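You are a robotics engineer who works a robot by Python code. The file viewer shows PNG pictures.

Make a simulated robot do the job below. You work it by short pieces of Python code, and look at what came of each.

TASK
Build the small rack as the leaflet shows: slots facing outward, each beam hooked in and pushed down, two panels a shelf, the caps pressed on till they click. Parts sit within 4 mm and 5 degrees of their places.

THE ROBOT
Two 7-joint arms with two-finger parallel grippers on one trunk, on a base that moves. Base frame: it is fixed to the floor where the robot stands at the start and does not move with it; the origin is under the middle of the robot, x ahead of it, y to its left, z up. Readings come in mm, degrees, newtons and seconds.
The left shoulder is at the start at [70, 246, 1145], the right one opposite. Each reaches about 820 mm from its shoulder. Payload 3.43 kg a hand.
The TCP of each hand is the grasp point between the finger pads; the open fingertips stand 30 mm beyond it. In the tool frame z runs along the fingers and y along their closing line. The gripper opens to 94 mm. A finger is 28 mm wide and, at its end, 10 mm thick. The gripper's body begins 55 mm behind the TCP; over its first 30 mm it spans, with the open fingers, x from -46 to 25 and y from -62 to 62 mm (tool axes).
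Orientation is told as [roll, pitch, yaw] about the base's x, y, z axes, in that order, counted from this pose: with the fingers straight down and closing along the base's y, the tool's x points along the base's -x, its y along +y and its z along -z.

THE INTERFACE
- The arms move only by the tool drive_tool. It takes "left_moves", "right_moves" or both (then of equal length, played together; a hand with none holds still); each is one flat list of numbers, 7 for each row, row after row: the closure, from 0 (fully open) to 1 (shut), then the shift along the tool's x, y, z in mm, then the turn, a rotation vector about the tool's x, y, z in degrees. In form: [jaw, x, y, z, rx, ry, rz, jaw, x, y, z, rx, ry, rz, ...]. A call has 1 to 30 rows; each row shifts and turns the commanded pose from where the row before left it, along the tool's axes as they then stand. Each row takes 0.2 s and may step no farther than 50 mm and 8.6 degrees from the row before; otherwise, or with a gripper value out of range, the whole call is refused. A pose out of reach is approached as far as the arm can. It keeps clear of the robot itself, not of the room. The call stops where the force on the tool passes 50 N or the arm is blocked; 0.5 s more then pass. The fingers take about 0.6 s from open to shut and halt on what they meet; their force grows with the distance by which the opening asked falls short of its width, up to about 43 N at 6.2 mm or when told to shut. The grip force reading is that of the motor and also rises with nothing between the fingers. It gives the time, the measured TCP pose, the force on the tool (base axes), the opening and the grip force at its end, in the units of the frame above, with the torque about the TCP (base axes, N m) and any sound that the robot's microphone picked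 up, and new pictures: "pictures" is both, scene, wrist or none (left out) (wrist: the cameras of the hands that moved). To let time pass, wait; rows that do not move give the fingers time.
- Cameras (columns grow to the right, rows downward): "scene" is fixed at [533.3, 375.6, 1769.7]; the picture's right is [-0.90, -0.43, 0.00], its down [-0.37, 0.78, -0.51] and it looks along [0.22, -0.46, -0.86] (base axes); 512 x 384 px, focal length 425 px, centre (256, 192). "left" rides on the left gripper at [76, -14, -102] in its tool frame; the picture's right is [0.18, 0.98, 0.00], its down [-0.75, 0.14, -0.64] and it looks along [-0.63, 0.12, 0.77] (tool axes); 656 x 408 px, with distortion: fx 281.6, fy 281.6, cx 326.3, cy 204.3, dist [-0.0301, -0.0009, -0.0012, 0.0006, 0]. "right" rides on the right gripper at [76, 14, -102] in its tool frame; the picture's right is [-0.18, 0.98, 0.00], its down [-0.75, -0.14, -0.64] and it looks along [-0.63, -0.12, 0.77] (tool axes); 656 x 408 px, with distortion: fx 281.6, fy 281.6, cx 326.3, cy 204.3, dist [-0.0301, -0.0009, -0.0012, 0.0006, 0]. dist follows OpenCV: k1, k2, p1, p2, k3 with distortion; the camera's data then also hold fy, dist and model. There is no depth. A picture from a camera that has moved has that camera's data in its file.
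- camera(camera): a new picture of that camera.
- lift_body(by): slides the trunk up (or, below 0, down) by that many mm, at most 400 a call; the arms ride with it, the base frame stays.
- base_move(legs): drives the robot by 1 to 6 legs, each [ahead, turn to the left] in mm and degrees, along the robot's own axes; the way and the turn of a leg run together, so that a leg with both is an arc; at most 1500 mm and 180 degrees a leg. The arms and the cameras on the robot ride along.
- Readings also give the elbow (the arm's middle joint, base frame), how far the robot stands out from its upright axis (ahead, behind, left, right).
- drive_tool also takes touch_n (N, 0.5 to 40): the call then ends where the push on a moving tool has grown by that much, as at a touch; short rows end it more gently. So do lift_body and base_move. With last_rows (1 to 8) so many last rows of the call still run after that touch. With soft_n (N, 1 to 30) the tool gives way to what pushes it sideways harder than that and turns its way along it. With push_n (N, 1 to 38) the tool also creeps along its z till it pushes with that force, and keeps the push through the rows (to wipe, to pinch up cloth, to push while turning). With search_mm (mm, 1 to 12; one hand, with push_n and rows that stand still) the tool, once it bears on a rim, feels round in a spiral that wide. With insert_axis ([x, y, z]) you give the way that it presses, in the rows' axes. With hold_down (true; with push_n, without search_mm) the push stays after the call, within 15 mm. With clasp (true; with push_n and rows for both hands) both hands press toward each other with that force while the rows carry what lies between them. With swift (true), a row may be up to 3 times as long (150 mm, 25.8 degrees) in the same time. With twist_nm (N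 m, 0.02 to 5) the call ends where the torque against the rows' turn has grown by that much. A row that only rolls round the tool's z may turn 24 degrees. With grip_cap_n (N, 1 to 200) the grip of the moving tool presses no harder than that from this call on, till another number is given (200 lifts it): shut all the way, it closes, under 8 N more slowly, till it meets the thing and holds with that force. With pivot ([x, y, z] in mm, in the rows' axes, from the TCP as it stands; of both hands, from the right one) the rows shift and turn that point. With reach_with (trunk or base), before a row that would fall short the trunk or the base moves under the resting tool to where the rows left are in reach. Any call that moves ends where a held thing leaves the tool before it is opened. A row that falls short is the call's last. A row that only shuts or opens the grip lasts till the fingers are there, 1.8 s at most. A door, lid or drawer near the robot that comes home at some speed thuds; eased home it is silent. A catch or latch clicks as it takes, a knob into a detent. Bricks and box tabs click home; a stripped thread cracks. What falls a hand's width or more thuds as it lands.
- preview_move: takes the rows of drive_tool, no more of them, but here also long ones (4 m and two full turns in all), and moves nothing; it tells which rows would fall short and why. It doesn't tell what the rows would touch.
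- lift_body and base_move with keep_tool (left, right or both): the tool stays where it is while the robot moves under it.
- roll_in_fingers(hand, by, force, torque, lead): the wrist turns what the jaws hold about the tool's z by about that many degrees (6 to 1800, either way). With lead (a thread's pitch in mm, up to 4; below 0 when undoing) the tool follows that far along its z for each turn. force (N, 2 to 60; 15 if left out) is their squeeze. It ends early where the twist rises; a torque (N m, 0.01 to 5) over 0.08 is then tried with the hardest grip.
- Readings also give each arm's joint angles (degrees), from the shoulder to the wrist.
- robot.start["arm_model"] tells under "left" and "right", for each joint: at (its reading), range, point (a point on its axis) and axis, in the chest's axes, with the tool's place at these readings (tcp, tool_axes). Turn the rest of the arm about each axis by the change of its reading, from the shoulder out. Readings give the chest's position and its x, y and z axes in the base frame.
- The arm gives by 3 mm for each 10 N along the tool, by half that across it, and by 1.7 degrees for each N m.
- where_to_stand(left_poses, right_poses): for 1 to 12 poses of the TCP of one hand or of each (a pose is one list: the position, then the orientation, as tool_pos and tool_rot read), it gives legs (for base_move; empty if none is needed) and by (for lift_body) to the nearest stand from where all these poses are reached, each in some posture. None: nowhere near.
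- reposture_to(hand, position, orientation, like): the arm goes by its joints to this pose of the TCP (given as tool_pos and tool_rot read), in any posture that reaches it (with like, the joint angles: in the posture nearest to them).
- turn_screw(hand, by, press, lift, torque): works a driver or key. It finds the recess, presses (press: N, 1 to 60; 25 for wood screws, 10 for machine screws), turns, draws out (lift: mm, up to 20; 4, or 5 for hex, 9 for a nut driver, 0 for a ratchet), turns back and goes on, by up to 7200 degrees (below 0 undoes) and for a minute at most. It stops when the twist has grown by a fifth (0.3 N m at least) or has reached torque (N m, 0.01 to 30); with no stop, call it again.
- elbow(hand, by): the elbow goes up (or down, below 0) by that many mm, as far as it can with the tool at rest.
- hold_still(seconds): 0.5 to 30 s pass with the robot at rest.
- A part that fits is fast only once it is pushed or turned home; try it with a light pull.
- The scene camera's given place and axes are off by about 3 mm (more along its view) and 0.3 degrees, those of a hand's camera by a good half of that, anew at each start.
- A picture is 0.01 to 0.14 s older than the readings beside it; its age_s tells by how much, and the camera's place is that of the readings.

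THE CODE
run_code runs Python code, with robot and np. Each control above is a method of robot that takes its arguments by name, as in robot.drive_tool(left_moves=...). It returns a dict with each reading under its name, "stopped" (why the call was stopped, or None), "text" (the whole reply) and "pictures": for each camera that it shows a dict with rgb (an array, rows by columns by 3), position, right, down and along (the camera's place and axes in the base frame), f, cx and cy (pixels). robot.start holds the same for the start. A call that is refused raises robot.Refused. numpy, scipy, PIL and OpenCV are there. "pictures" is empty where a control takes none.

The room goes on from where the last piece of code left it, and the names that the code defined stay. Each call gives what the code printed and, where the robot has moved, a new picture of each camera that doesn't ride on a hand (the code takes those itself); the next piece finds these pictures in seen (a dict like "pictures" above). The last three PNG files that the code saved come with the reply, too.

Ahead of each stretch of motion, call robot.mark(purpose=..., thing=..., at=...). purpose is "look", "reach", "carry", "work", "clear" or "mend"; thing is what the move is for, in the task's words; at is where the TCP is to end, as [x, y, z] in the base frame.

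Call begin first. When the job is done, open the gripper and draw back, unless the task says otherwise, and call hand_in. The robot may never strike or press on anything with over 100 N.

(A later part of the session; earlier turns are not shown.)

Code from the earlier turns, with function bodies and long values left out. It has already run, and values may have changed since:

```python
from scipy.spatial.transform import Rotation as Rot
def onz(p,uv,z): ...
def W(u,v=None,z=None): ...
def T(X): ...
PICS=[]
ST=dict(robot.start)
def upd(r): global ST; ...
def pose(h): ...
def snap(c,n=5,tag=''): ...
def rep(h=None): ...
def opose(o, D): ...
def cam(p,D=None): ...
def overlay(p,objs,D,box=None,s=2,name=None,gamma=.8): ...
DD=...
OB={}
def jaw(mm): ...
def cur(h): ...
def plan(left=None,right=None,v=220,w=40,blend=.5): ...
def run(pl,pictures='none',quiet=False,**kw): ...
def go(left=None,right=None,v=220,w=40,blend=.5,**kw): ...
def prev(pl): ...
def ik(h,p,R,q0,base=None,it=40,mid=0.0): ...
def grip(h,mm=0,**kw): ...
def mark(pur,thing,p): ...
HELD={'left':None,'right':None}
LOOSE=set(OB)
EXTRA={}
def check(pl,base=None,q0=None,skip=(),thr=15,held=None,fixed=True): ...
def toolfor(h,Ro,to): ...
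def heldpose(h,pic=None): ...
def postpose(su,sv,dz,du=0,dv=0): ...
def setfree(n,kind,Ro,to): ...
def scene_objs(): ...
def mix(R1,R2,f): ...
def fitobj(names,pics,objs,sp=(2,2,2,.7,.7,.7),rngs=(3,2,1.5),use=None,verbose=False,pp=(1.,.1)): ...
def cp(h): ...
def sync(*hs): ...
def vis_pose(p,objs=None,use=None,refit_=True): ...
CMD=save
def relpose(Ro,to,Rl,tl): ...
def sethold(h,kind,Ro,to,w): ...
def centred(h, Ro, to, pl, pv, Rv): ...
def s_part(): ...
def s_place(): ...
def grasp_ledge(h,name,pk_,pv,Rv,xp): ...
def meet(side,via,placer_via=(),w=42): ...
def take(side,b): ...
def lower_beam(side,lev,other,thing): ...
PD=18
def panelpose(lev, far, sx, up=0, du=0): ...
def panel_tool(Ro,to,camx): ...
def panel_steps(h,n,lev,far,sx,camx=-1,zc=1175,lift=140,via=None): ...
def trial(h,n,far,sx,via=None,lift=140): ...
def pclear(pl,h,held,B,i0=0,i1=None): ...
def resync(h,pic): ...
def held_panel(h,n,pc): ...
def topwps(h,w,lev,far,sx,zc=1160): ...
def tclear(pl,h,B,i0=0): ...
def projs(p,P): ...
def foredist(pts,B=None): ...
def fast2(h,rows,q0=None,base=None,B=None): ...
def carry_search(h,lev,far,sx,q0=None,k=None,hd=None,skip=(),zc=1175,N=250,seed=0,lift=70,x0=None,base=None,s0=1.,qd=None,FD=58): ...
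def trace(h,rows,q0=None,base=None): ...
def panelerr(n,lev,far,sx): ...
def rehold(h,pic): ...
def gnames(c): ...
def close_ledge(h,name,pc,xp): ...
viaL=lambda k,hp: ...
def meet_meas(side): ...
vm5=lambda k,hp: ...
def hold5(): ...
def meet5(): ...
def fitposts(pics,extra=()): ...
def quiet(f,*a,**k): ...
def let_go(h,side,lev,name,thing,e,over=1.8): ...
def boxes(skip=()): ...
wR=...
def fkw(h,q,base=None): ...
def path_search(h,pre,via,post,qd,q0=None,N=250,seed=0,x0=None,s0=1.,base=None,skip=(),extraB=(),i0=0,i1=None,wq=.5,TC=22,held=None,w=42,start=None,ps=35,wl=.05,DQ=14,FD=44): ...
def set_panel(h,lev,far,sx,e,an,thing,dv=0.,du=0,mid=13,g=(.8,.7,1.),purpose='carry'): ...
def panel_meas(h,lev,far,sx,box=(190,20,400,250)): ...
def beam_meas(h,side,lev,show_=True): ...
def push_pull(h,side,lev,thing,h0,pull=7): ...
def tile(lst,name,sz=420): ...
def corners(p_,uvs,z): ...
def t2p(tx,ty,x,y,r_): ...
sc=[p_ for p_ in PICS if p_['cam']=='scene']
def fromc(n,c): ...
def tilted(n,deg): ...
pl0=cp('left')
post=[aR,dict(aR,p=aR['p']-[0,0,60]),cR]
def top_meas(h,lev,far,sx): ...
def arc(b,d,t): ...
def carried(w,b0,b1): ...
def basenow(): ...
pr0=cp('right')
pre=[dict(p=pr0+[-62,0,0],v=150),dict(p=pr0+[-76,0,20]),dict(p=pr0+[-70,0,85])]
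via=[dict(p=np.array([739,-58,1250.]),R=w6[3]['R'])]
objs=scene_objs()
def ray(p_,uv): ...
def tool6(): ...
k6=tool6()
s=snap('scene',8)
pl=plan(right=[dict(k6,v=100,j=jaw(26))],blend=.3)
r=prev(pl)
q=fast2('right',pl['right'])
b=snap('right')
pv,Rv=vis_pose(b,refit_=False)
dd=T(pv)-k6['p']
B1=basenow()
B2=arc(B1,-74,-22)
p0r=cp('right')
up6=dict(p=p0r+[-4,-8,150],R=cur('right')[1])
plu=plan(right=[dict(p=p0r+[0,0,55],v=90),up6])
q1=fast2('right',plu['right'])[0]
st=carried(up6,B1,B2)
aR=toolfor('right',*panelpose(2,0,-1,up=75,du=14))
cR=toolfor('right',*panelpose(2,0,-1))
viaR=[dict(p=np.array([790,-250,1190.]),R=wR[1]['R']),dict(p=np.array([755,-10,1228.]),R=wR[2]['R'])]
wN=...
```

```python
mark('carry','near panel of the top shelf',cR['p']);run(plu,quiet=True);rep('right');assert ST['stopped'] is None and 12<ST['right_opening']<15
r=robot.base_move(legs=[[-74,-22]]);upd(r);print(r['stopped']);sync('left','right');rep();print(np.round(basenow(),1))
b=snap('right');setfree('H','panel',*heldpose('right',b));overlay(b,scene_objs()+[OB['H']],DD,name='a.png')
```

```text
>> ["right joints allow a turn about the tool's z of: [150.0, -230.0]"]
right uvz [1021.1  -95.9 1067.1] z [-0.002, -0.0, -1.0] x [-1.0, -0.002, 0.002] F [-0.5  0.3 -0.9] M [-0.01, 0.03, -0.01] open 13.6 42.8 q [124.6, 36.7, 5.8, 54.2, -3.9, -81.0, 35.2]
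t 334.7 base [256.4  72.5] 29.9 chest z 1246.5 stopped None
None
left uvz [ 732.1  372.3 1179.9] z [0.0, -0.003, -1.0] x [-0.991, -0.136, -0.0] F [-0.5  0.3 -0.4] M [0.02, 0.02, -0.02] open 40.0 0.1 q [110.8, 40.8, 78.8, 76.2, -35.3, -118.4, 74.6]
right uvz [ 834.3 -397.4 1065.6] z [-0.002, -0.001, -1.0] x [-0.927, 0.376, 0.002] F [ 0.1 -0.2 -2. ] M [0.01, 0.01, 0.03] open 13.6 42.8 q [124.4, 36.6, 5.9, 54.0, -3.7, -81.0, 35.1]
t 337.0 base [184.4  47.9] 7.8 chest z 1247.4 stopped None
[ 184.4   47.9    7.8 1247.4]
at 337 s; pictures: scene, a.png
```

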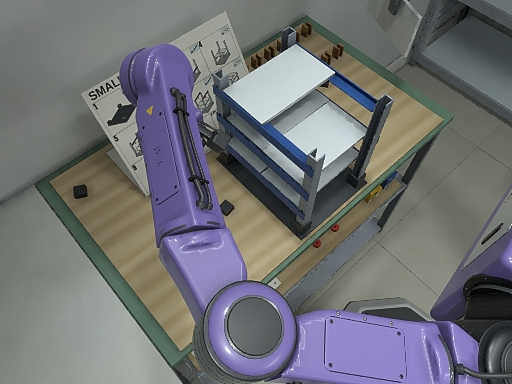

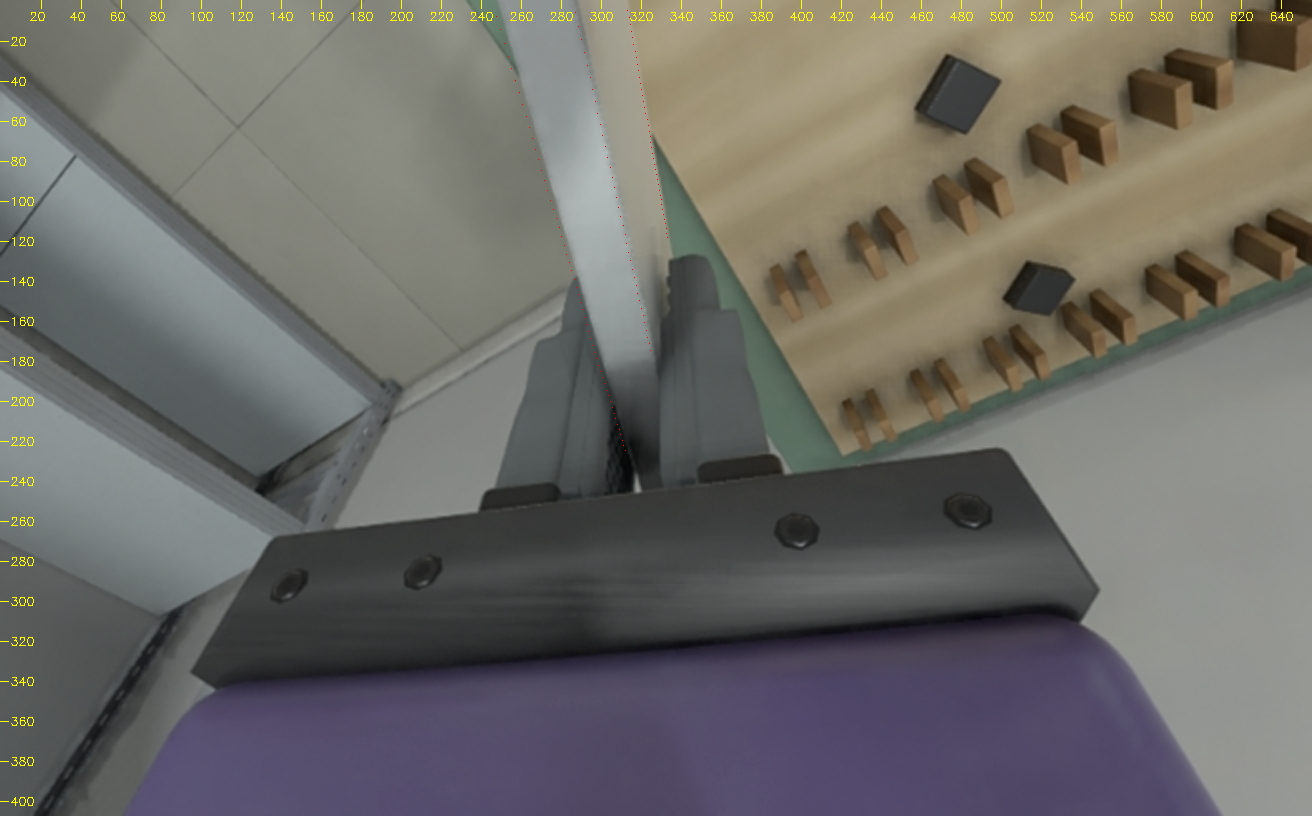

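```python
fitobj([],[b],[OB['c3'],OB['c4']],pp=(1,.1),rngs=(3,2,1.5));print(T(vis_pose(b,refit_=False)[0])-T(pose('right')[0]))
def cap_tool(Ro,to,k=0,pitch=0,tip=4.):
    # k quarter turns; camera on the side of the cap's -x (after k turns); pitched about the closing axis, fingers leaning away from the camera
    Rq=Rot.from_rotvec([0,0,k*np.pi/2]).as_matrix();Rp=Rot.from_rotvec([0,-np.radians(pitch),0]).as_matrix();Rl=Rq@Rp@np.diag([-1.,1,-1]);s_,c_=np.sin(np.radians(pitch)),np.cos(np.radians(pitch))
    zl=Rl[:,2];tipc=Rq@np.array([4*s_,0,tip+14*abs(s_)*.8]);return relpose(Ro,to,Rl,tipc-zl*30)
k2=cap_tool(*opose(OB['c2'],DD));print(k2['p'],T(k2['R'][:,0]),T(k2['R'][:,2]));k4=cap_tool(*opose(OB['c4'],DD),0,25,3);print(k4['p'],T(k4['R'][:,0]),T(k4['R'][:,2]))
for n in('c1','c2','c3','c4'): LOOSE.add(n)
EXTRA.clear()
pl=plan(right=wN,left=[dict(k2,p=k2['p']+[-10,25,200]),dict(k2,p=k2['p']+[0,0,45],j=jaw(48))],w=36,v=200);check(pl,thr=30);trace('right',pl['right']);r=prev(pl)
sv=dict(CMD);r=prev(plan(right=wN+[cR],w=42,v=240));print(r['text'])
```

```text
229 right [-0.96, 1.02, 1.21, 0.04, -0.07, 0.07]
[-0.7  1.7  1.1]
[779.2 260.4 844.3] [-1.  -0.1  0. ] [ 0.  0. -1.]
[ 906.7 -251.9  845.2] [-0.7 -0.6 -0.4] [ 0.3  0.3 -0.9]
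rows 25 ik err 0.0 joint margin {'left': [40, 2, 24], 'right': [11, 4, 20]} end q {'left': [80, 17, 76, 54, -64, -84, 63], 'right': [117, 12, 56, 129, -33, 141, -14]}
  near: 
0 [ 833. -392. 1071.] [126  37   6  55  -4 -81  35] [ 517. -330. 1360.] 369
2 [ 820. -353. 1108.] [137  41   7  66  -3 -79  32] [ 486. -350. 1387.] 380
4 [ 804. -302. 1157.] [147  47  10  75   1 -79  30] [ 451. -375. 1400.] 394
6 [ 790. -248. 1201.] [154  52  14  83   3 -76  28] [ 425. -396. 1399.] 398
8 [ 785. -179. 1215.] [159  57  15  97  -2 -55  23] [ 407. -411. 1391.] 344
10 [ 783. -105. 1221.] [157  59  20 110  -8 -27  15] [ 410. -415. 1383.] 271
12 [ 782.  -31. 1226.] [142  59  36 118 -13   2   3] [ 441. -407. 1362.] 194
14 [ 776.   35. 1229.] [123  54  53 121 -26  30  -2] [ 488. -381. 1337.] 123
16 [ 751.   55. 1225.] [120  47  54 127 -28  59  -8] [ 509. -354. 1341.] 95
18 [ 720.   60. 1218.] [119  39  56 132 -29  87 -13] [ 530. -318. 1348.] 104
20 [ 688.   65. 1211.] [118  27  59 133 -30 116 -17] [ 547. -263. 1362.] 137
22 [ 664.   69. 1189.] [119  16  59 131 -31 137 -17] [ 552. -206. 1372.] 152
24 [ 661.   69. 1165.] [117  12  56 129 -33 141 -14] [ 556. -187. 1365.] 142
25 rows: every row is in reach
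24 rows: every row is in reach
every row is in reach
at 337 s; pictures: scene
```

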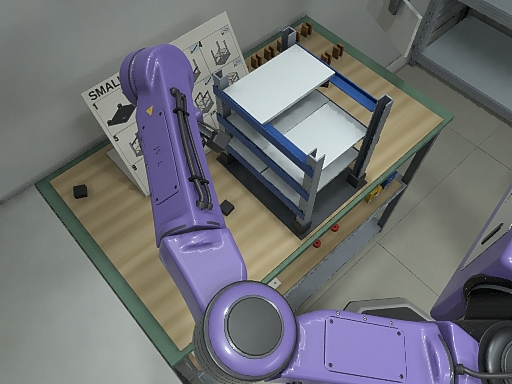

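```python
mark('carry','near panel of the top shelf (the other hand goes to the first cap)',cR['p']);run(pl,quiet=True);rep()
a,s,b=quiet(top_meas,'right',2,0,-1);objs=scene_objs()+[OB['H']];overlay(b,objs,DD,name='b.png')
```

```text
>> ["left joints allow a turn about the tool's z of: [230.0, -150.0]", "right joints allow a turn about the tool's z of: [230.0, -150.0]"]
left uvz [779.5 259.4 889. ] z [0.001, 0.004, -1.0] x [-0.991, -0.137, -0.002] F [-0.2  0.3  0.5] M [0.03, -0.01, -0.01] open 47.1 0.1 q [80.6, 16.7, 74.4, 54.5, -63.2, -82.9, 62.5]
right uvz [ 659.2   68.7 1165.9] z [1.0, 0.009, -0.0] x [-0.009, 1.0, 0.005] F [-0.5  0.6 -2.8] M [0.03, 0.05, -0.01] open 13.6 43.2 q [118.9, 10.9, 55.3, 129.4, -30.6, 139.7, -12.0]
t 342.5 base [184.4  47.9] 7.8 chest z 1248.4 stopped None
H centre [14.57, 0.09, 76.16] rot [0.17, 0.08, 0.09]
H centre [14.35, -1.2, 76.1] rot [0.1, 0.2, 0.34]
H centre [14.35, -1.29, 76.06] rot [0.09, 0.22, 0.32]
right held [-15.3, -0.31, 105.56]
at 343 s; pictures: scene, a.png, b.png
```

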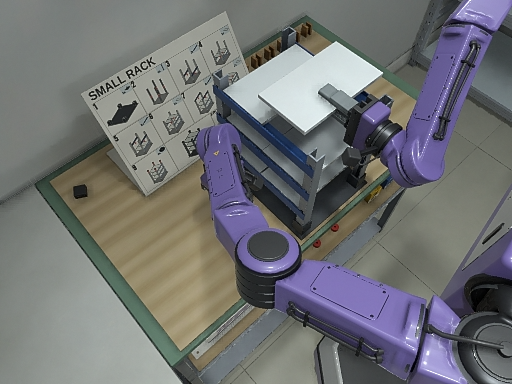

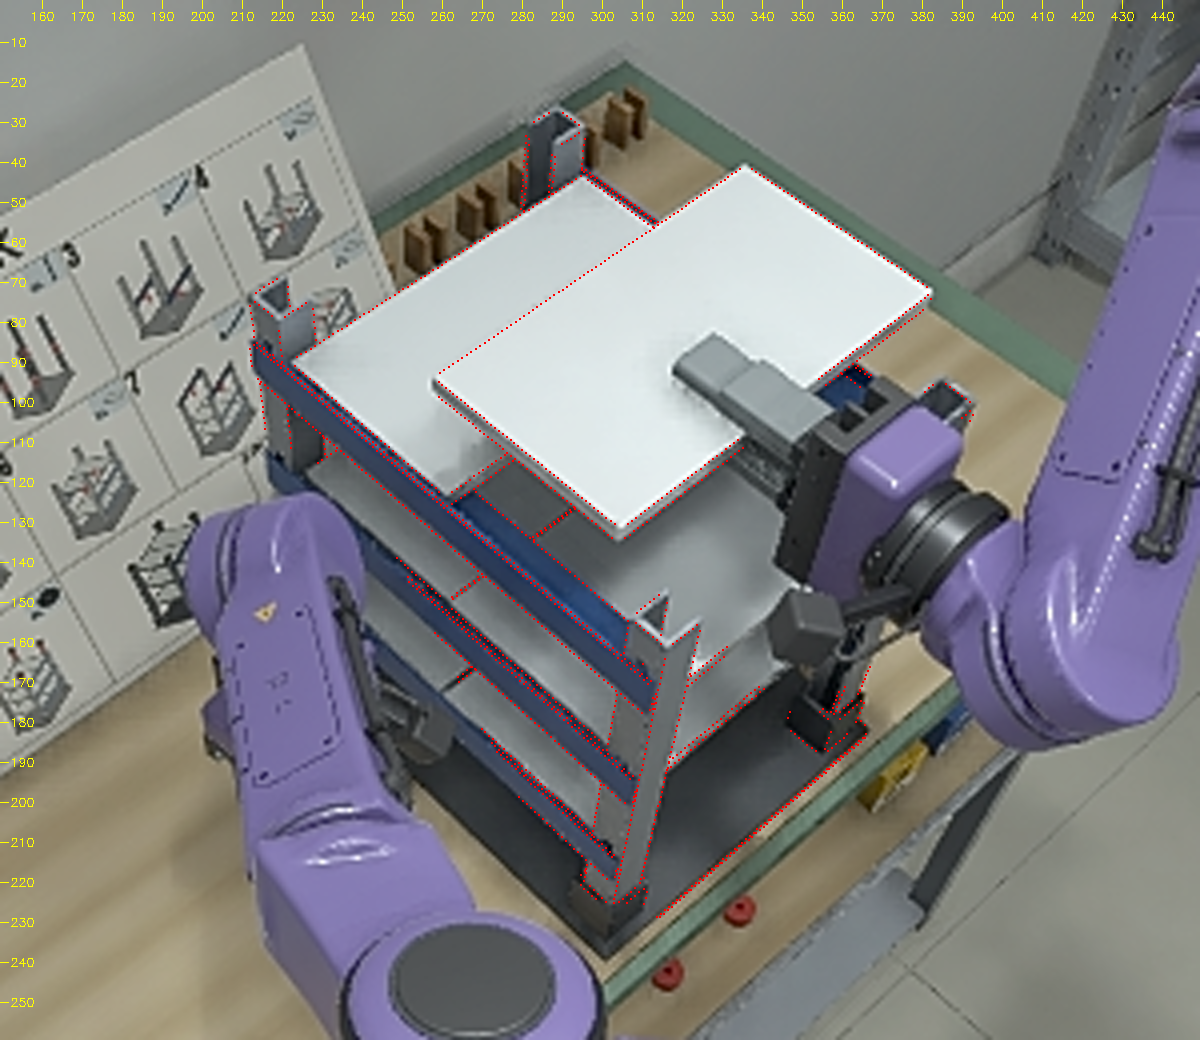

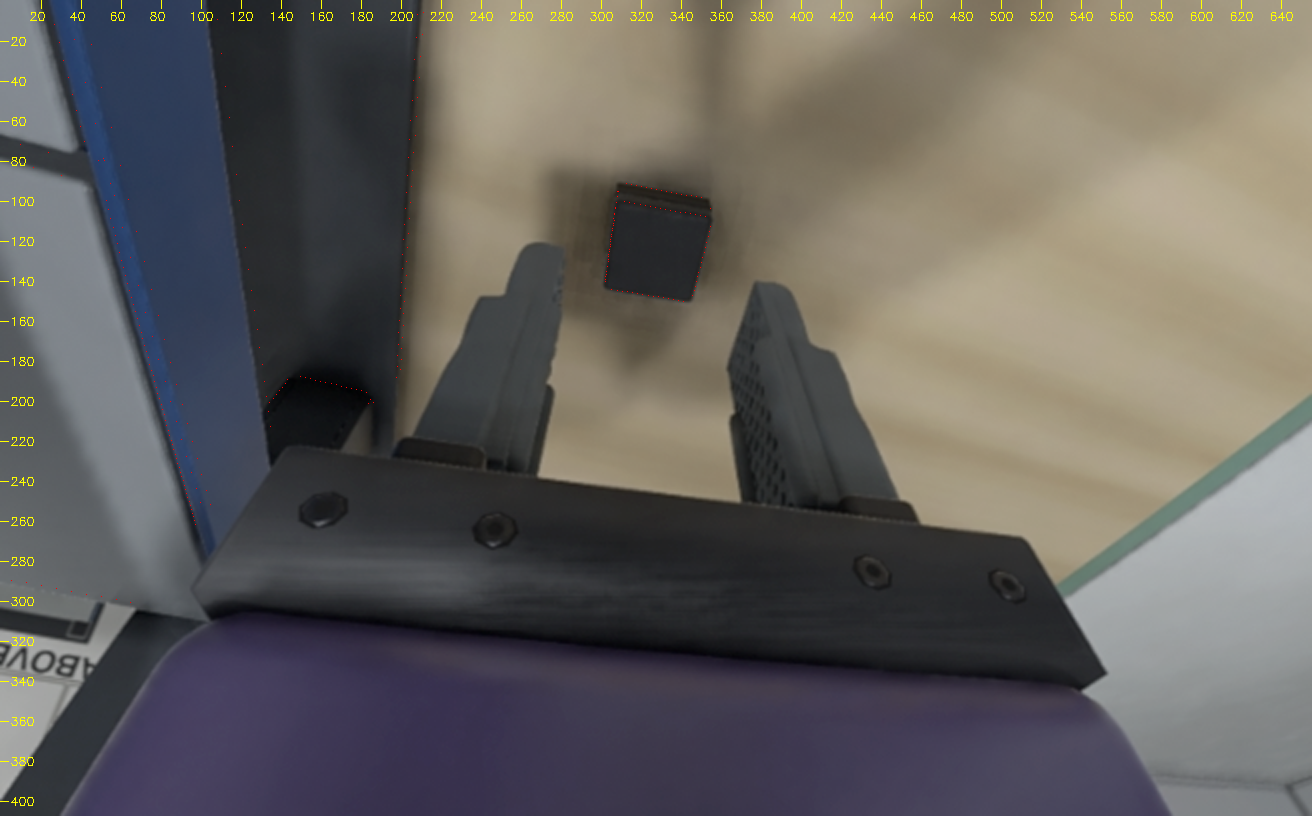

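```python
fitobj(['c2'],[b],[OB['c2']],sp=(1,1,1,1,1,1.5),pp=(.1,.02),rngs=(2,1.5));resync('left',b);k2=cap_tool(*opose(OB['c2'],DD));print(cp('left')-k2['p'])
wd=[toolfor('right',*panelpose(2,0,-1,up=u_,du=d_)) for u_,d_ in((45,11),(18,6))];wd[1]['v']=100
pl=plan(right=wd,left=[dict(k2,v=90,j=jaw(44))],v=140);check(pl,thr=15);r=prev(pl);assert 'every row' in r['text'];run(pl,quiet=True);rep()
e,an,pics=quiet(panel_meas,'right',2,0,-1)
```

```text
c2.u 778.83(0.20), c2.v 260.31(0.19), c2.a 7.96(0.73)
232 left [0.0, -0.0, -0.01, -0.0, 0.0, -0.0]
[ 0.  -1.7 46.4]
rows 6 ik err 0.0 joint margin {'left': [36, 2, 5], 'right': [16, 4, 0]} end q {'left': [75, 13, 74, 46, -65, -78, 57], 'right': [114, 3, 48, 125, -35, 145, -7]}
  near: left tip-table 4.0@5; left tip-c2 7.3@5; right held-S2f 8.5@5; right held-PNL 8.8@5; right held-R2b 9.3@5; right held-L2b 9.4@5; right held-PNR 10.3@5; left finger-c2 12.4@5
6 rows: every row is in reach
>> ["left joints allow a turn about the tool's z of: [230.0, -120.0]", "right joints allow a turn about the tool's z of: [220.0, -110.0]"]
left uvz [779.4 261.3 842.8] z [-0.002, 0.003, -1.0] x [-0.991, -0.137, 0.002] F [-0.1 -0.1  0.2] M [0.01, 0.0, 0.01] open 44.8 0.1 q [75.6, 13.0, 74.1, 46.6, -65.1, -78.8, 57.5]
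right uvz [ 650.8   69.5 1106.6] z [1.0, 0.0, 0.003] x [-0.0, 1.0, -0.002] F [-0.1 -0.5 -2.3] M [0.04, 0.07, 0.02] open 13.7 42.8 q [114.8, 2.1, 48.3, 125.8, -34.5, 145.7, -7.2]
t 344.1 base [184.4  47.9] 7.8 chest z 1244.7 stopped None
H centre [4.78, -1.19, 18.16] rot [-0.03, 0.01, -0.09]
H centre [4.74, 0.81, 18.43] rot [-0.16, -0.41, -0.16]
H centre [4.61, 1.04, 18.58] rot [-0.17, -0.46, -0.08]
H centre [4.56, 1.09, 18.62] rot [-0.18, -0.47, -0.06]
at 344 s; pictures: scene, a.png
```

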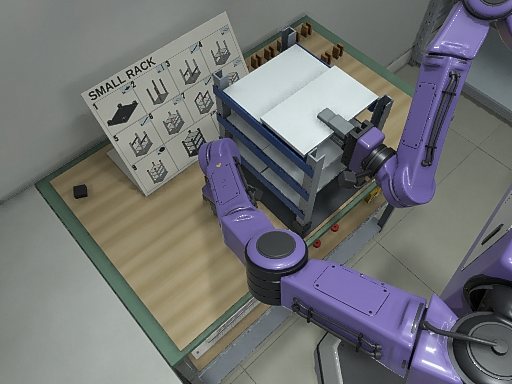

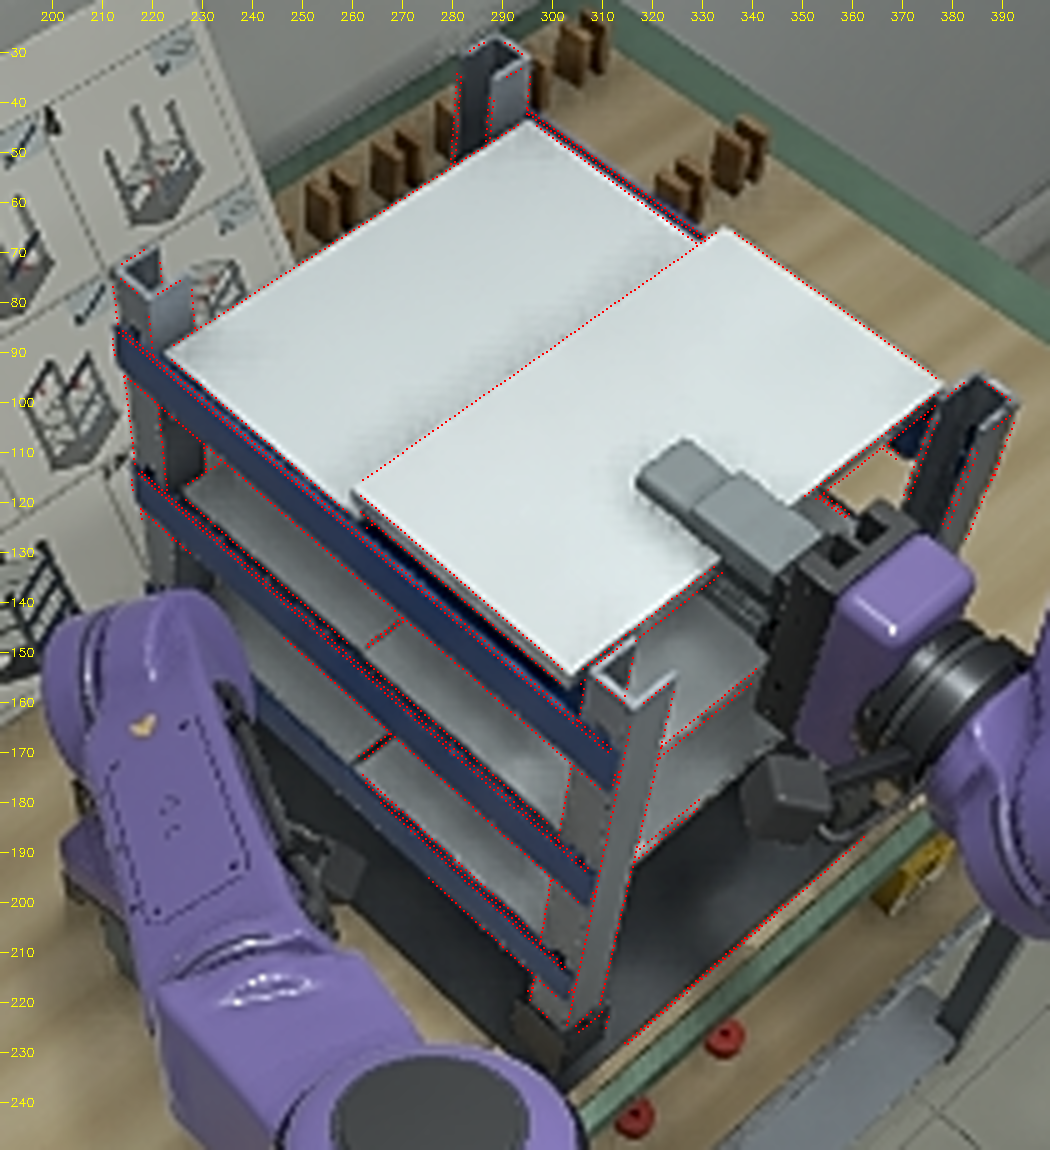

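```python
r=set_panel('right',2,0,-1,e*[1,.5,1],an*[.6,.4,1],'near panel of the top shelf',du=-.4);rep('right');e,an,pics=quiet(panel_meas,'right',2,0,-1)
```

```text
>> ["right joints allow a turn about the tool's z of: [220.0, -100.0]", "stopped in row 5 (right hand): the force on the tool changed by as much as was asked; the commanded pose now lies on the row's line, as far along as the tool got"]
travel [-5.1 -0.4 -8.3] wanted [ -5.   -0.6 -18.5] F [0.4 0.7 0.2] stopped in row 5 (right hand): the force on the tool changed by as much as was asked; the commanded pose now lies on the row's line, as far along as the tool got
right uvz [ 645.6   69.1 1098.3] z [1.0, 0.0, 0.005] x [0.0, 1.0, -0.002] F [0.4 0.7 0.2] M [0.05, -0.01, 0.0] open 13.7 43.7 q [114.3, 0.3, 47.0, 125.4, -34.9, 147.1, -6.3]
t 345.6 base [184.4  47.9] 7.8 chest z 1245.7 stopped stopped in row 5 (right hand): the force on the tool changed by as much as was asked; the commanded pose now lies on the row's line, as far along as the tool got
H centre [0.48, -1.38, 9.23] rot [-0.12, -0.1, -0.06]
H centre [0.94, 0.08, 9.82] rot [-0.14, -0.7, -0.19]
H centre [0.97, 0.31, 9.99] rot [-0.15, -0.79, -0.2]
H centre [0.96, 0.34, 10.01] rot [-0.15, -0.81, -0.2]
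at 346 s; pictures: scene, a.png
```

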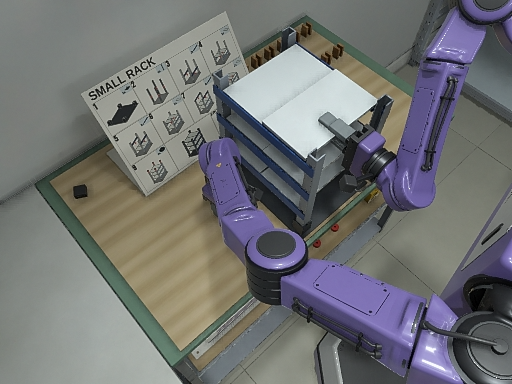

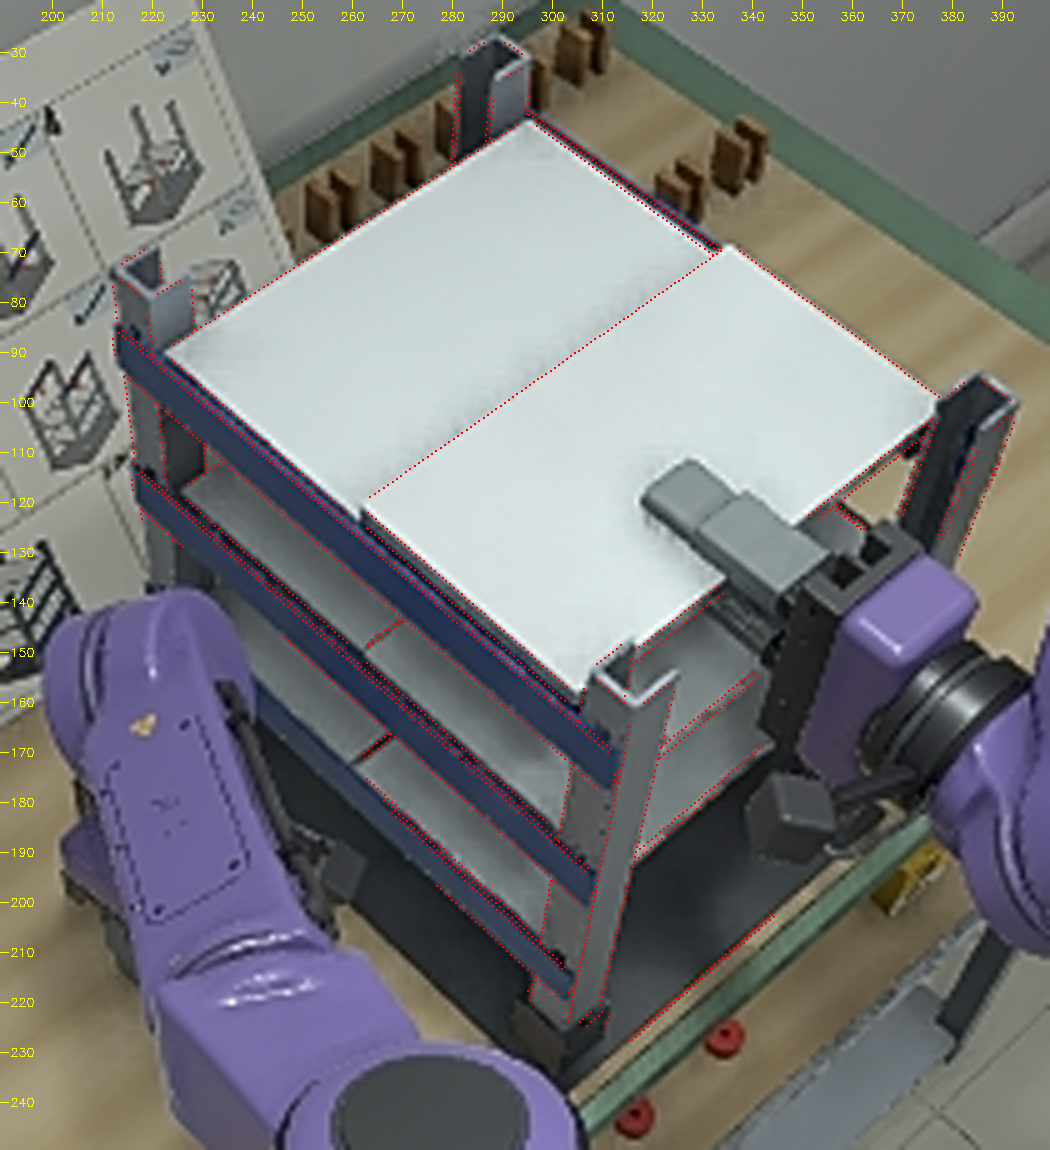

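```python
r=set_panel('right',2,0,-1,e*[1,0,1],an*[0,.2,.5],'near panel of the top shelf: draw it back and set it down',du=-1.2,mid=11.5,purpose='mend');rep('right');e,an,pics=quiet(panel_meas,'right',2,0,-1)
```

```text
>> ["right joints allow a turn about the tool's z of: [220.0, -100.0]", "stopped in row 6 (right hand): the force on the tool changed by as much as was asked; the commanded pose now lies on the row's line, as far along as the tool got"]
travel [-1.5  0.9 -8.6] wanted [-2.2 -0.1 -9.9] F [1.1 0.  1.4] stopped in row 6 (right hand): the force on the tool changed by as much as was asked; the commanded pose now lies on the row's line, as far along as the tool got
right uvz [ 644.2   70.  1089.7] z [1.0, 0.005, 0.002] x [-0.005, 1.0, 0.002] F [1.1 0.  1.4] M [0.03, 0.11, -0.02] open 13.6 42.9 q [113.5, -0.6, 46.0, 125.1, -35.5, 147.4, -5.3]
t 347.5 base [184.4  47.9] 7.8 chest z 1245.4 stopped stopped in row 6 (right hand): the force on the tool changed by as much as was asked; the commanded pose now lies on the row's line, as far along as the tool got
H centre [-1.78, -0.51, 0.35] rot [-0.07, 0.12, 0.37]
H centre [2.17, -0.29, -0.31] rot [-0.09, -0.03, -0.91]
H centre [1.7, -0.24, -0.19] rot [-0.16, -0.01, -0.95]
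H centre [1.38, -0.24, -0.1] rot [-0.2, -0.01, -1.01]
at 348 s; pictures: scene, a.png
```

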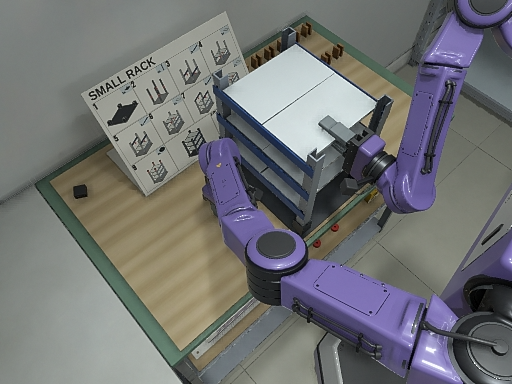

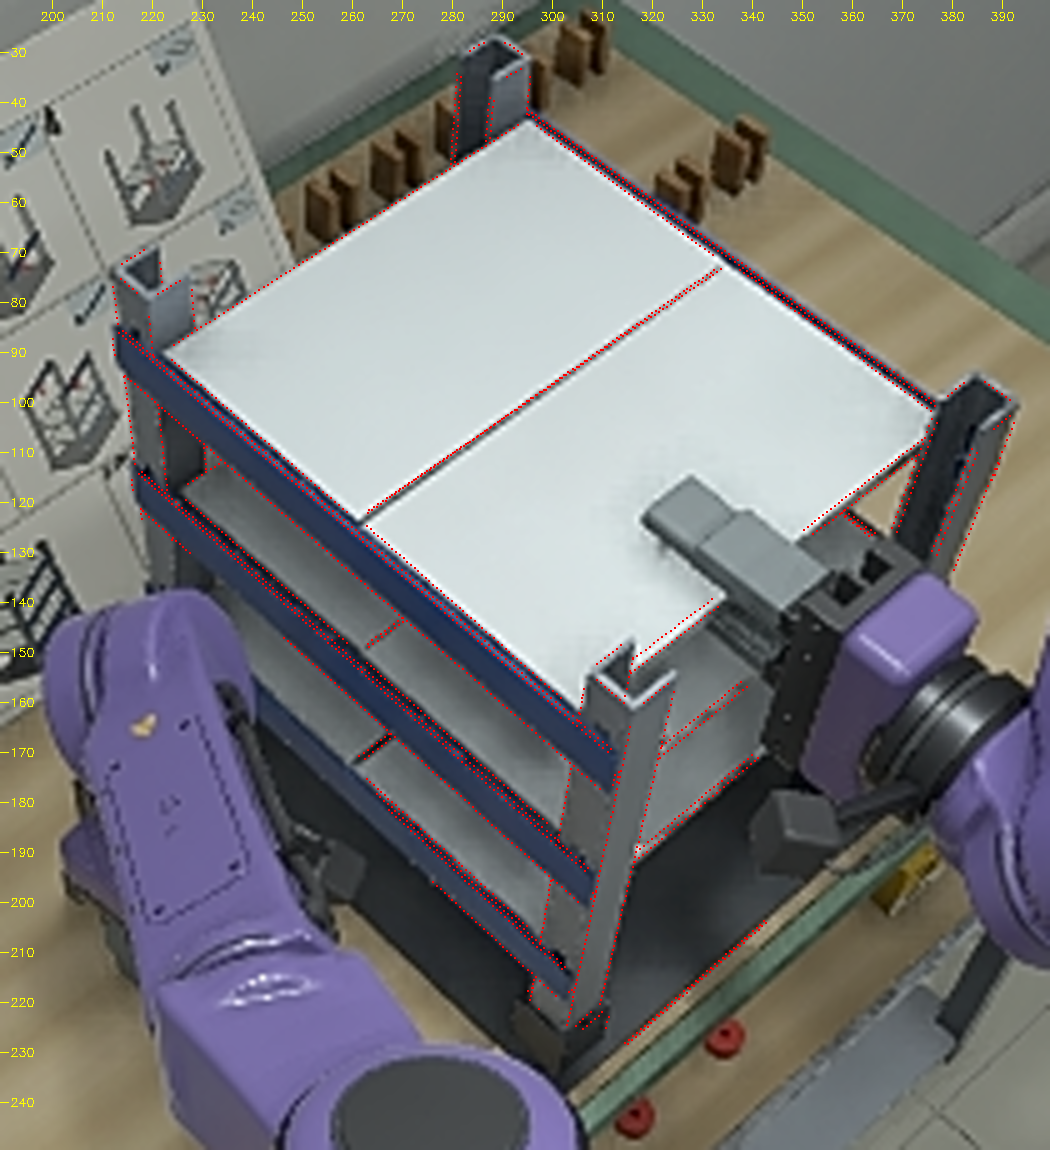

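```python
setfree('S2n','panel',*panelpose(2,0,-1,up=-.2,du=-1.2));LOOSE.add('S2n');sync('right')
mark('clear','near panel of the top shelf: let go',cp('right')+[-60,0,0]);grip('right',32);HELD['right']=None
def grip_cap(h,n):
    b=snap(h);fitobj([],[b],scene_objs(),pp=(1,.1),rngs=(4,2.5,1.5));fitobj([n],[b],[OB[n]],sp=(1,1,1,1,1,1.5),pp=(.1,.02),rngs=(2,1.5));pv,Rv=vis_pose(b,refit_=False)
    Ro,to=opose(OB[n],DD);d=Rv.T@(to-pv);print('cap in tool before',np.round(d,2).tolist());assert abs(d[1])<3.5
    mark('reach','cap',T(pv));grip(h,0);assert 27<ST[h+'_opening']<31
    y=Rv[:,1]-Ro[:,2]*(Rv[:,1]@Ro[:,2]);y/=np.linalg.norm(y);R2=np.stack([np.cross(y,Ro[:,2]),y,Ro[:,2]],1)
    CMD[h]=(pv,Rv);sethold(h,'cap',R2,centred(h,R2,to,(0,0,10),pv,Rv),29.4);LOOSE.discard(n);print(np.round(HELD[h]['t'],2).tolist())
grip_cap('left','c2');b=snap('left');setfree('H','cap',*heldpose('left',b));overlay(b,[OB['H']],DD,(260,90,400,210),8,name='a.png',gamma=.5)
```

```text
right grip 31.7 0.3 F [-0.2 -0.3  0. ] stopped None
242 left [-0.15, -0.52, 0.45, -0.07, -0.03, -0.09]
c2.u 778.37(0.18), c2.v 260.91(0.16), c2.a 8.33(0.55)
242 left [0.0, -0.01, 0.02, -0.0, -0.0, -0.0]
cap in tool before [1.32, -0.13, 32.08]
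left grip 30.2 42.7 F [-0.5 -0.   0.4] stopped None
[1.32, -0.02, 32.08]
at 349 s; pictures: scene, a.png
```

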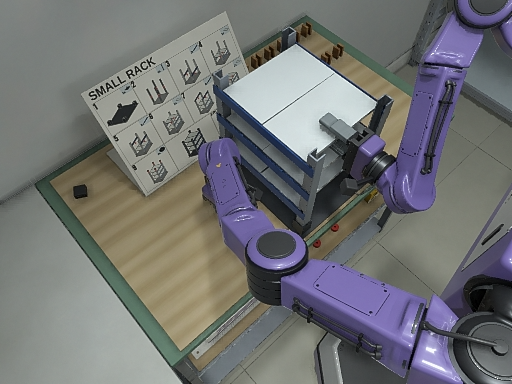

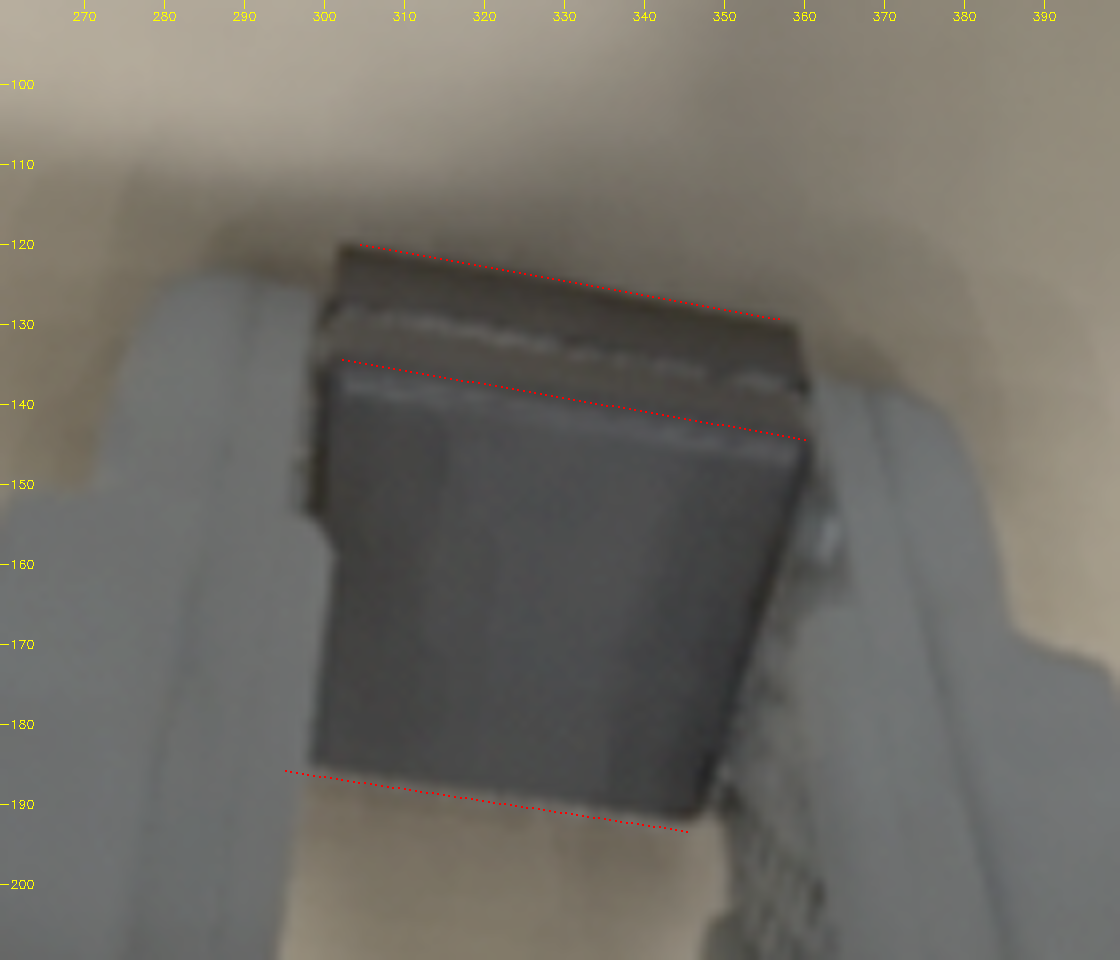

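```python
HELD['left']['t']=HELD['left']['t']+[.25,0,0];DD['cA']=DD['cB']=29.6
POST={'PFL':(1,1),'PNL':(-1,1),'PFR':(1,-1),'PNR':(-1,-1)}
def posttop(n):
    su,sv=POST[n];R1,t1=postpose(su,sv)[:2];Rb,tb=opose(OB['B'],DD);c=tb+Rb@np.array([su*DD['sU']/2,sv*DD['sV']/2,DD['bT']+DD['pL']]);l=R1.T@(c-t1);R,t=opose(OB[n],DD)
    return R@R1.T@Rb,t+R@l
for n in POST: print(n,T(posttop(n)[1]),np.round(T(posttop(n)[0][:,2]),3).tolist())
def cap_over(h,n,yaw,up):
    # tool pose that holds the cap's rim 'up' above the post top, tool yawed near 'yaw' (camera toward the robot at 0)
    R,t=posttop(n);best=None
    for k in range(4):
        Rk=R@Rot.from_rotvec([0,0,k*np.pi/2]).as_matrix();w=toolfor(h,Rk,t+R[:,2]*up);x=T(w['R'][:,0]);d=-x[0]*np.cos(np.radians(yaw))-x[1]*np.sin(np.radians(yaw))
        if best is None or d>best[0]: best=(d,w)
    return best[1]
hvL=cap_over('left','PNL',0,12);print(hvL['p'],T(hvL['R'][:,0]));pl0=cp('left')
wLc=[dict(p=pl0+[0,0,70],v=150),dict(p=np.array([735,270,1110.])),dict(hvL,p=hvL['p']+[25,45,45]),dict(hvL,p=hvL['p']+[0,0,22]),dict(hvL,v=70)]
k4=cap_tool(*opose(OB['c4'],DD),0,25,3);z4=T(k4['R'][:,2]);pr0=cp('right')
pre=[dict(p=pr0+[-66,0,0],v=150),dict(p=pr0+[-77,0,18]),dict(p=pr0+[-58,0,90])]
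via=[dict(p=np.array([720,20,1235.]),R=wN[1]['R']),dict(p=np.array([800,-215,1170.]),R=mix(wN[0]['R'],k4['R'],.5))]
post=[dict(k4,p=k4['p']-z4*130),dict(k4,p=k4['p']-z4*48,j=jaw(48))]
qd=ik('right',W(*post[-1]['p']),k4['R'],np.array([95,35,35,50,-30,-45,10.]),it=100);print(qd[0].round(),qd[1])
w4,x4=path_search('right',pre,via,post,qd[0],N=350,i0=6,i1=-3,TC=24,s0=.5,wq=.15,ps=20,DQ=17)
pl=plan(left=wLc,right=w4,w=42);check(pl,thr=30);trace('right',pl['right']);r=prev(pl)
```

```text
Traceback (most recent call last):
  File "code198", line 6, in <module>
    for n in POST: print(n,T(posttop(n)[1]),np.round(T(posttop(n)[0][:,2]),3).tolist())
                             ~~~~~~~^^^
  File "code198", line 4, in posttop
    su,sv=POST[n];R1,t1=postpose(su,sv)[:2];Rb,tb=opose(OB['B'],DD);c=tb+Rb@np.array([su*DD['sU']/2,sv*DD['sV']/2,DD['bT']+DD['pL']]);l=R1.T@(c-t1);R,t=opose(OB[n],DD)
                        ~~~~~~~~^^^^^^^
TypeError: postpose() missing 1 required positional argument: 'dz'
at 349 s; pictures: none, as the robot has not moved
```

```python
def posttop(n):
    su,sv=POST[n];R1,t1=postpose(su,sv,0)[:2];Rb,tb=opose(OB['B'],DD);c=tb+Rb@np.array([su*DD['sU']/2,sv*DD['sV']/2,DD['bT']+DD['pL']]);l=R1.T@(c-t1);R,t=opose(OB[n],DD)
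    return R@R1.T@Rb,t+R@l
print(np.round(T(postpose(1,1,0)[1]),1))
for n in POST: print(n,T(posttop(n)[1]),np.round(T(posttop(n)[0][:,2]),3).tolist())
def cap_over(h,n,yaw,up):
    R,t=posttop(n);best=None
    for k in range(4):
        Rk=R@Rot.from_rotvec([0,0,k*np.pi/2]).as_matrix();w=toolfor(h,Rk,t+R[:,2]*up);x=T(w['R'][:,0]);d=-x[0]*np.cos(np.radians(yaw))-x[1]*np.sin(np.radians(yaw))
        if best is None or d>best[0]: best=(d,w)
    return best[1]
hvL=cap_over('left','PNL',0,12);print(hvL['p'],T(hvL['R'][:,0]));pl0=cp('left')
wLc=[dict(p=pl0+[0,0,70],v=150),dict(p=np.array([735,270,1110.])),dict(hvL,p=hvL['p']+[25,45,45]),dict(hvL,p=hvL['p']+[0,0,22]),dict(hvL,v=70)]
k4=cap_tool(*opose(OB['c4'],DD),0,25,3);z4=T(k4['R'][:,2]);pr0=cp('right')
pre=[dict(p=pr0+[-66,0,0],v=150),dict(p=pr0+[-77,0,18]),dict(p=pr0+[-58,0,90])]
via=[dict(p=np.array([720,20,1235.]),R=wN[1]['R']),dict(p=np.array([800,-215,1170.]),R=mix(wN[0]['R'],k4['R'],.5))]
post=[dict(k4,p=k4['p']-z4*130),dict(k4,p=k4['p']-z4*48,j=jaw(48))]
qd=ik('right',W(*post[-1]['p']),k4['R'],np.array([95,35,35,50,-30,-45,10.]),it=100);print(qd[0].round(),qd[1])
w4,x4=path_search('right',pre,via,post,qd[0],N=350,i0=6,i1=-3,TC=24,s0=.5,wq=.15,ps=20,DQ=17)
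pl=plan(left=wLc,right=w4,w=42);check(pl,thr=30);trace('right',pl['right']);r=prev(pl)
```

```text
[893.2 144.7 815.3]
PFL [ 894.   157.3 1124.6] [0.0, 0.004, 1.0]
PNL [ 613.7  157.  1125. ] [0.001, 0.003, 1.0]
PFR [ 892.5  -43.9 1124.9] [-0.003, -0.003, 1.0]
PNR [ 612.3  -43.2 1124.7] [-0.005, 0.001, 1.0]
[ 615.4  157.1 1169.1] [-1. -0.  0.]
[ 90.  44.  49.  55. -33. -43. -29.] 0.0004510684181308229
right end q [ 94  41  39  55 -22 -40 -35] elbow [ 543. -330. 1240.] clear 25 99 fore 80 margin 5 dq 17 err 0.0 rows 29 L 834 J 112.3
time 24 [[578.0, 70.0, 1090.0], [567.0, 70.0, 1108.0], [586.0, 70.0, 1180.0], [746.0, 24.0, 1250.0], [806.0, -182.0, 1159.0], [863.0, -285.0, 963.0], [891.0, -264.0, 889.0]] [[0.85, 0.46, 0.26], [0.29, 0.52, -0.8]]
rows 29 ik err 0.0 joint margin {'left': [36, 2, 0], 'right': [5, 6, 3]} end q {'left': [117, 29, 79, 104, -33, -106, 98], 'right': [94, 41, 39, 55, -22, -40, -35]}
  near: left held-table 3.2@0; left tip-table 5.3@0; right tip-S2n 6.7@2; right finger-S2n 11.0@1; left held-PNL 12.1@28; left tip-PNL 14.4@28; right wrist-PNR 26.5@10; left finger-table 27.2@0
0 [ 638.   70. 1090.] [114  -2  46 126 -35 149  -5] [ 555. -121. 1345.] 124
2 [ 594.   70. 1095.] [119 -10  48 130 -31 158  -4] [ 532.  -81. 1366.] 164
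4 [ 581.   69. 1150.] [127  -5  56 136 -27 158 -10] [ 520. -107. 1405.] 200
6 [ 623.   59. 1196.] [126  11  55 139 -36 145 -22] [ 534. -188. 1403.] 175
8 [ 678.   44. 1220.] [127  27  47 138 -42 118 -23] [ 529. -266. 1391.] 121
10 [ 730.   26. 1241.] [132  38  39 132 -44  88 -18] [ 504. -322. 1390.] 80
12 [ 756.  -10. 1235.] [142  48  30 130 -41  56  -9] [ 462. -373. 1389.] 113
14 [ 769.  -55. 1215.] [153  56  20 126 -36  22   0] [ 422. -406. 1385.] 174
16 [ 782. -100. 1195.] [157  60  18 117 -31 -10   6] [ 409. -419. 1375.] 231
18 [ 795. -146. 1175.] [152  58  22 104 -24 -37   6] [ 420. -412. 1376.] 282
20 [ 811. -189. 1141.] [145  54  24  93 -19 -53   2] [ 446. -395. 1377.] 311
22 [ 832. -229. 1071.] [133  53  25  86 -23 -50  -9] [ 471. -387. 1354.] 293
24 [ 854. -267.  996.] [120  51  28  76 -27 -45 -22] [ 498. -376. 1320.] 286
26 [ 879. -273.  921.] [103  45  35  63 -25 -40 -32] [ 530. -349. 1269.] 275
28 [ 891. -264.  889.] [ 94  41  39  55 -22 -40 -35] [ 543. -330. 1240.] 263
29 rows: every row is in reach
at 349 s; pictures: scene
```

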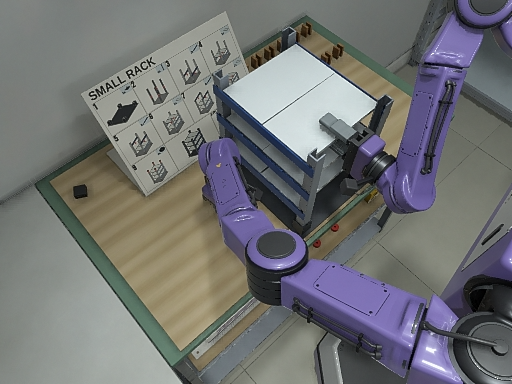

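```python
import inspect
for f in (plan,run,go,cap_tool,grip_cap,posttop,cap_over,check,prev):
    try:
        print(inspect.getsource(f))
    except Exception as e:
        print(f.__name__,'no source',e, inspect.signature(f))
print(wLc); print(w4)
rep()
```

```text
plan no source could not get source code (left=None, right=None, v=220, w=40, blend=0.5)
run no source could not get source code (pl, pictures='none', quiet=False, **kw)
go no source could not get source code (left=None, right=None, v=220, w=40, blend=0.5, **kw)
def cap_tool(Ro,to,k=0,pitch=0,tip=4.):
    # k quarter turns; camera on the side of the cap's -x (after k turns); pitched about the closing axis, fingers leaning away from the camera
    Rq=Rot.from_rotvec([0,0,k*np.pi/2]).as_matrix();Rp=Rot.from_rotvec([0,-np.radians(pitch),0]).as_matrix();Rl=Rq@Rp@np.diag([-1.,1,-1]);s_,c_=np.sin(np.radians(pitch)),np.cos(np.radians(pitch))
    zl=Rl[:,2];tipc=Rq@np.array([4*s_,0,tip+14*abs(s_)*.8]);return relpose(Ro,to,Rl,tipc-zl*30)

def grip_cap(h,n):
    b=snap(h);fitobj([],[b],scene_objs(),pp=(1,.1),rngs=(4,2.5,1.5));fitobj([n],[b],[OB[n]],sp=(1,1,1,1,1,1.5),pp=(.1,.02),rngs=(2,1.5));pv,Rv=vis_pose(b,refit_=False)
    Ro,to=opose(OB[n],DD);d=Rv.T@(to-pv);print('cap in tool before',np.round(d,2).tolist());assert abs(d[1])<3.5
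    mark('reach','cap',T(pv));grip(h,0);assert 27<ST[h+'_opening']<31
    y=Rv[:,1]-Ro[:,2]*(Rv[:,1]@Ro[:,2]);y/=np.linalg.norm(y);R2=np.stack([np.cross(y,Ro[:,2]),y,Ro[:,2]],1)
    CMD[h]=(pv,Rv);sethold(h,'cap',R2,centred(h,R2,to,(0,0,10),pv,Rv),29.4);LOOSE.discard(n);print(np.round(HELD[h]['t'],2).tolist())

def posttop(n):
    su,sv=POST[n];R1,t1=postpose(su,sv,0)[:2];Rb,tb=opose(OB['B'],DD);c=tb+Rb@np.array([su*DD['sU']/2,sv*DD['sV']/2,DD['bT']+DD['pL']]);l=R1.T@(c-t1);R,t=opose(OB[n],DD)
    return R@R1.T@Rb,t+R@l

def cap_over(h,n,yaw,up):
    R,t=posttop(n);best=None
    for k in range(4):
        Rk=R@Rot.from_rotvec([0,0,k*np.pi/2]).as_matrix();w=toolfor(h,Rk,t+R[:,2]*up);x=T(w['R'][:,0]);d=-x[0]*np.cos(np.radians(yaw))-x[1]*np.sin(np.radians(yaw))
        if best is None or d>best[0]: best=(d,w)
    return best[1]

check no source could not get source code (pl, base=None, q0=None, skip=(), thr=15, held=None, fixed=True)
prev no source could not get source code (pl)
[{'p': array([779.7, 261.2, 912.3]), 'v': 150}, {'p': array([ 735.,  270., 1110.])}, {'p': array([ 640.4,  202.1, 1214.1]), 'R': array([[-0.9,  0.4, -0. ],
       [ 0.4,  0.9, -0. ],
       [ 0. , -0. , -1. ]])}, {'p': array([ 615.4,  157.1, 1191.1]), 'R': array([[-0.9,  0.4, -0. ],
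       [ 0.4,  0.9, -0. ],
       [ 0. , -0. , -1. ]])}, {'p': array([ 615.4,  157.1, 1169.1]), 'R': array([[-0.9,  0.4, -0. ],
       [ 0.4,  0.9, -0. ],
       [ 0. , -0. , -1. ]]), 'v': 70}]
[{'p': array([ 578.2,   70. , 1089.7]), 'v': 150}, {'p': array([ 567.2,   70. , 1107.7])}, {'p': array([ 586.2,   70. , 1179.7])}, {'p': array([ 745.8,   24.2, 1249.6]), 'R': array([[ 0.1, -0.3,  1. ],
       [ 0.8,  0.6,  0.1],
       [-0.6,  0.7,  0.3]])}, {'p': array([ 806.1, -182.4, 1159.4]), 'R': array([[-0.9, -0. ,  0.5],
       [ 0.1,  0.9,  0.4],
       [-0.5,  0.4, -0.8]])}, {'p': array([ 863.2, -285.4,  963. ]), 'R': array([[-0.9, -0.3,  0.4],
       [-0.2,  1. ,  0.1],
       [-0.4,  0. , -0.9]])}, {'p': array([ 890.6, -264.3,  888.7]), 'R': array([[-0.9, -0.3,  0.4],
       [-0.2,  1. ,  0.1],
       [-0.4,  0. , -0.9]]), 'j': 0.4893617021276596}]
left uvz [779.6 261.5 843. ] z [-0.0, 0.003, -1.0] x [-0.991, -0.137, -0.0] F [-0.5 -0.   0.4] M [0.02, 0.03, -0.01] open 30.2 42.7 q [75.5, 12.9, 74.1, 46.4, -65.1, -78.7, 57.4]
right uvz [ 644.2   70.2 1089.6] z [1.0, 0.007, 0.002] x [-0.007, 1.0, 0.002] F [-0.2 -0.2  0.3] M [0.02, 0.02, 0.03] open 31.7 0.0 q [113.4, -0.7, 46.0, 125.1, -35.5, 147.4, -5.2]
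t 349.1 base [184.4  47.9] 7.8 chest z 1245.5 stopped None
at 349 s; pictures: none, as the robot has not moved
```

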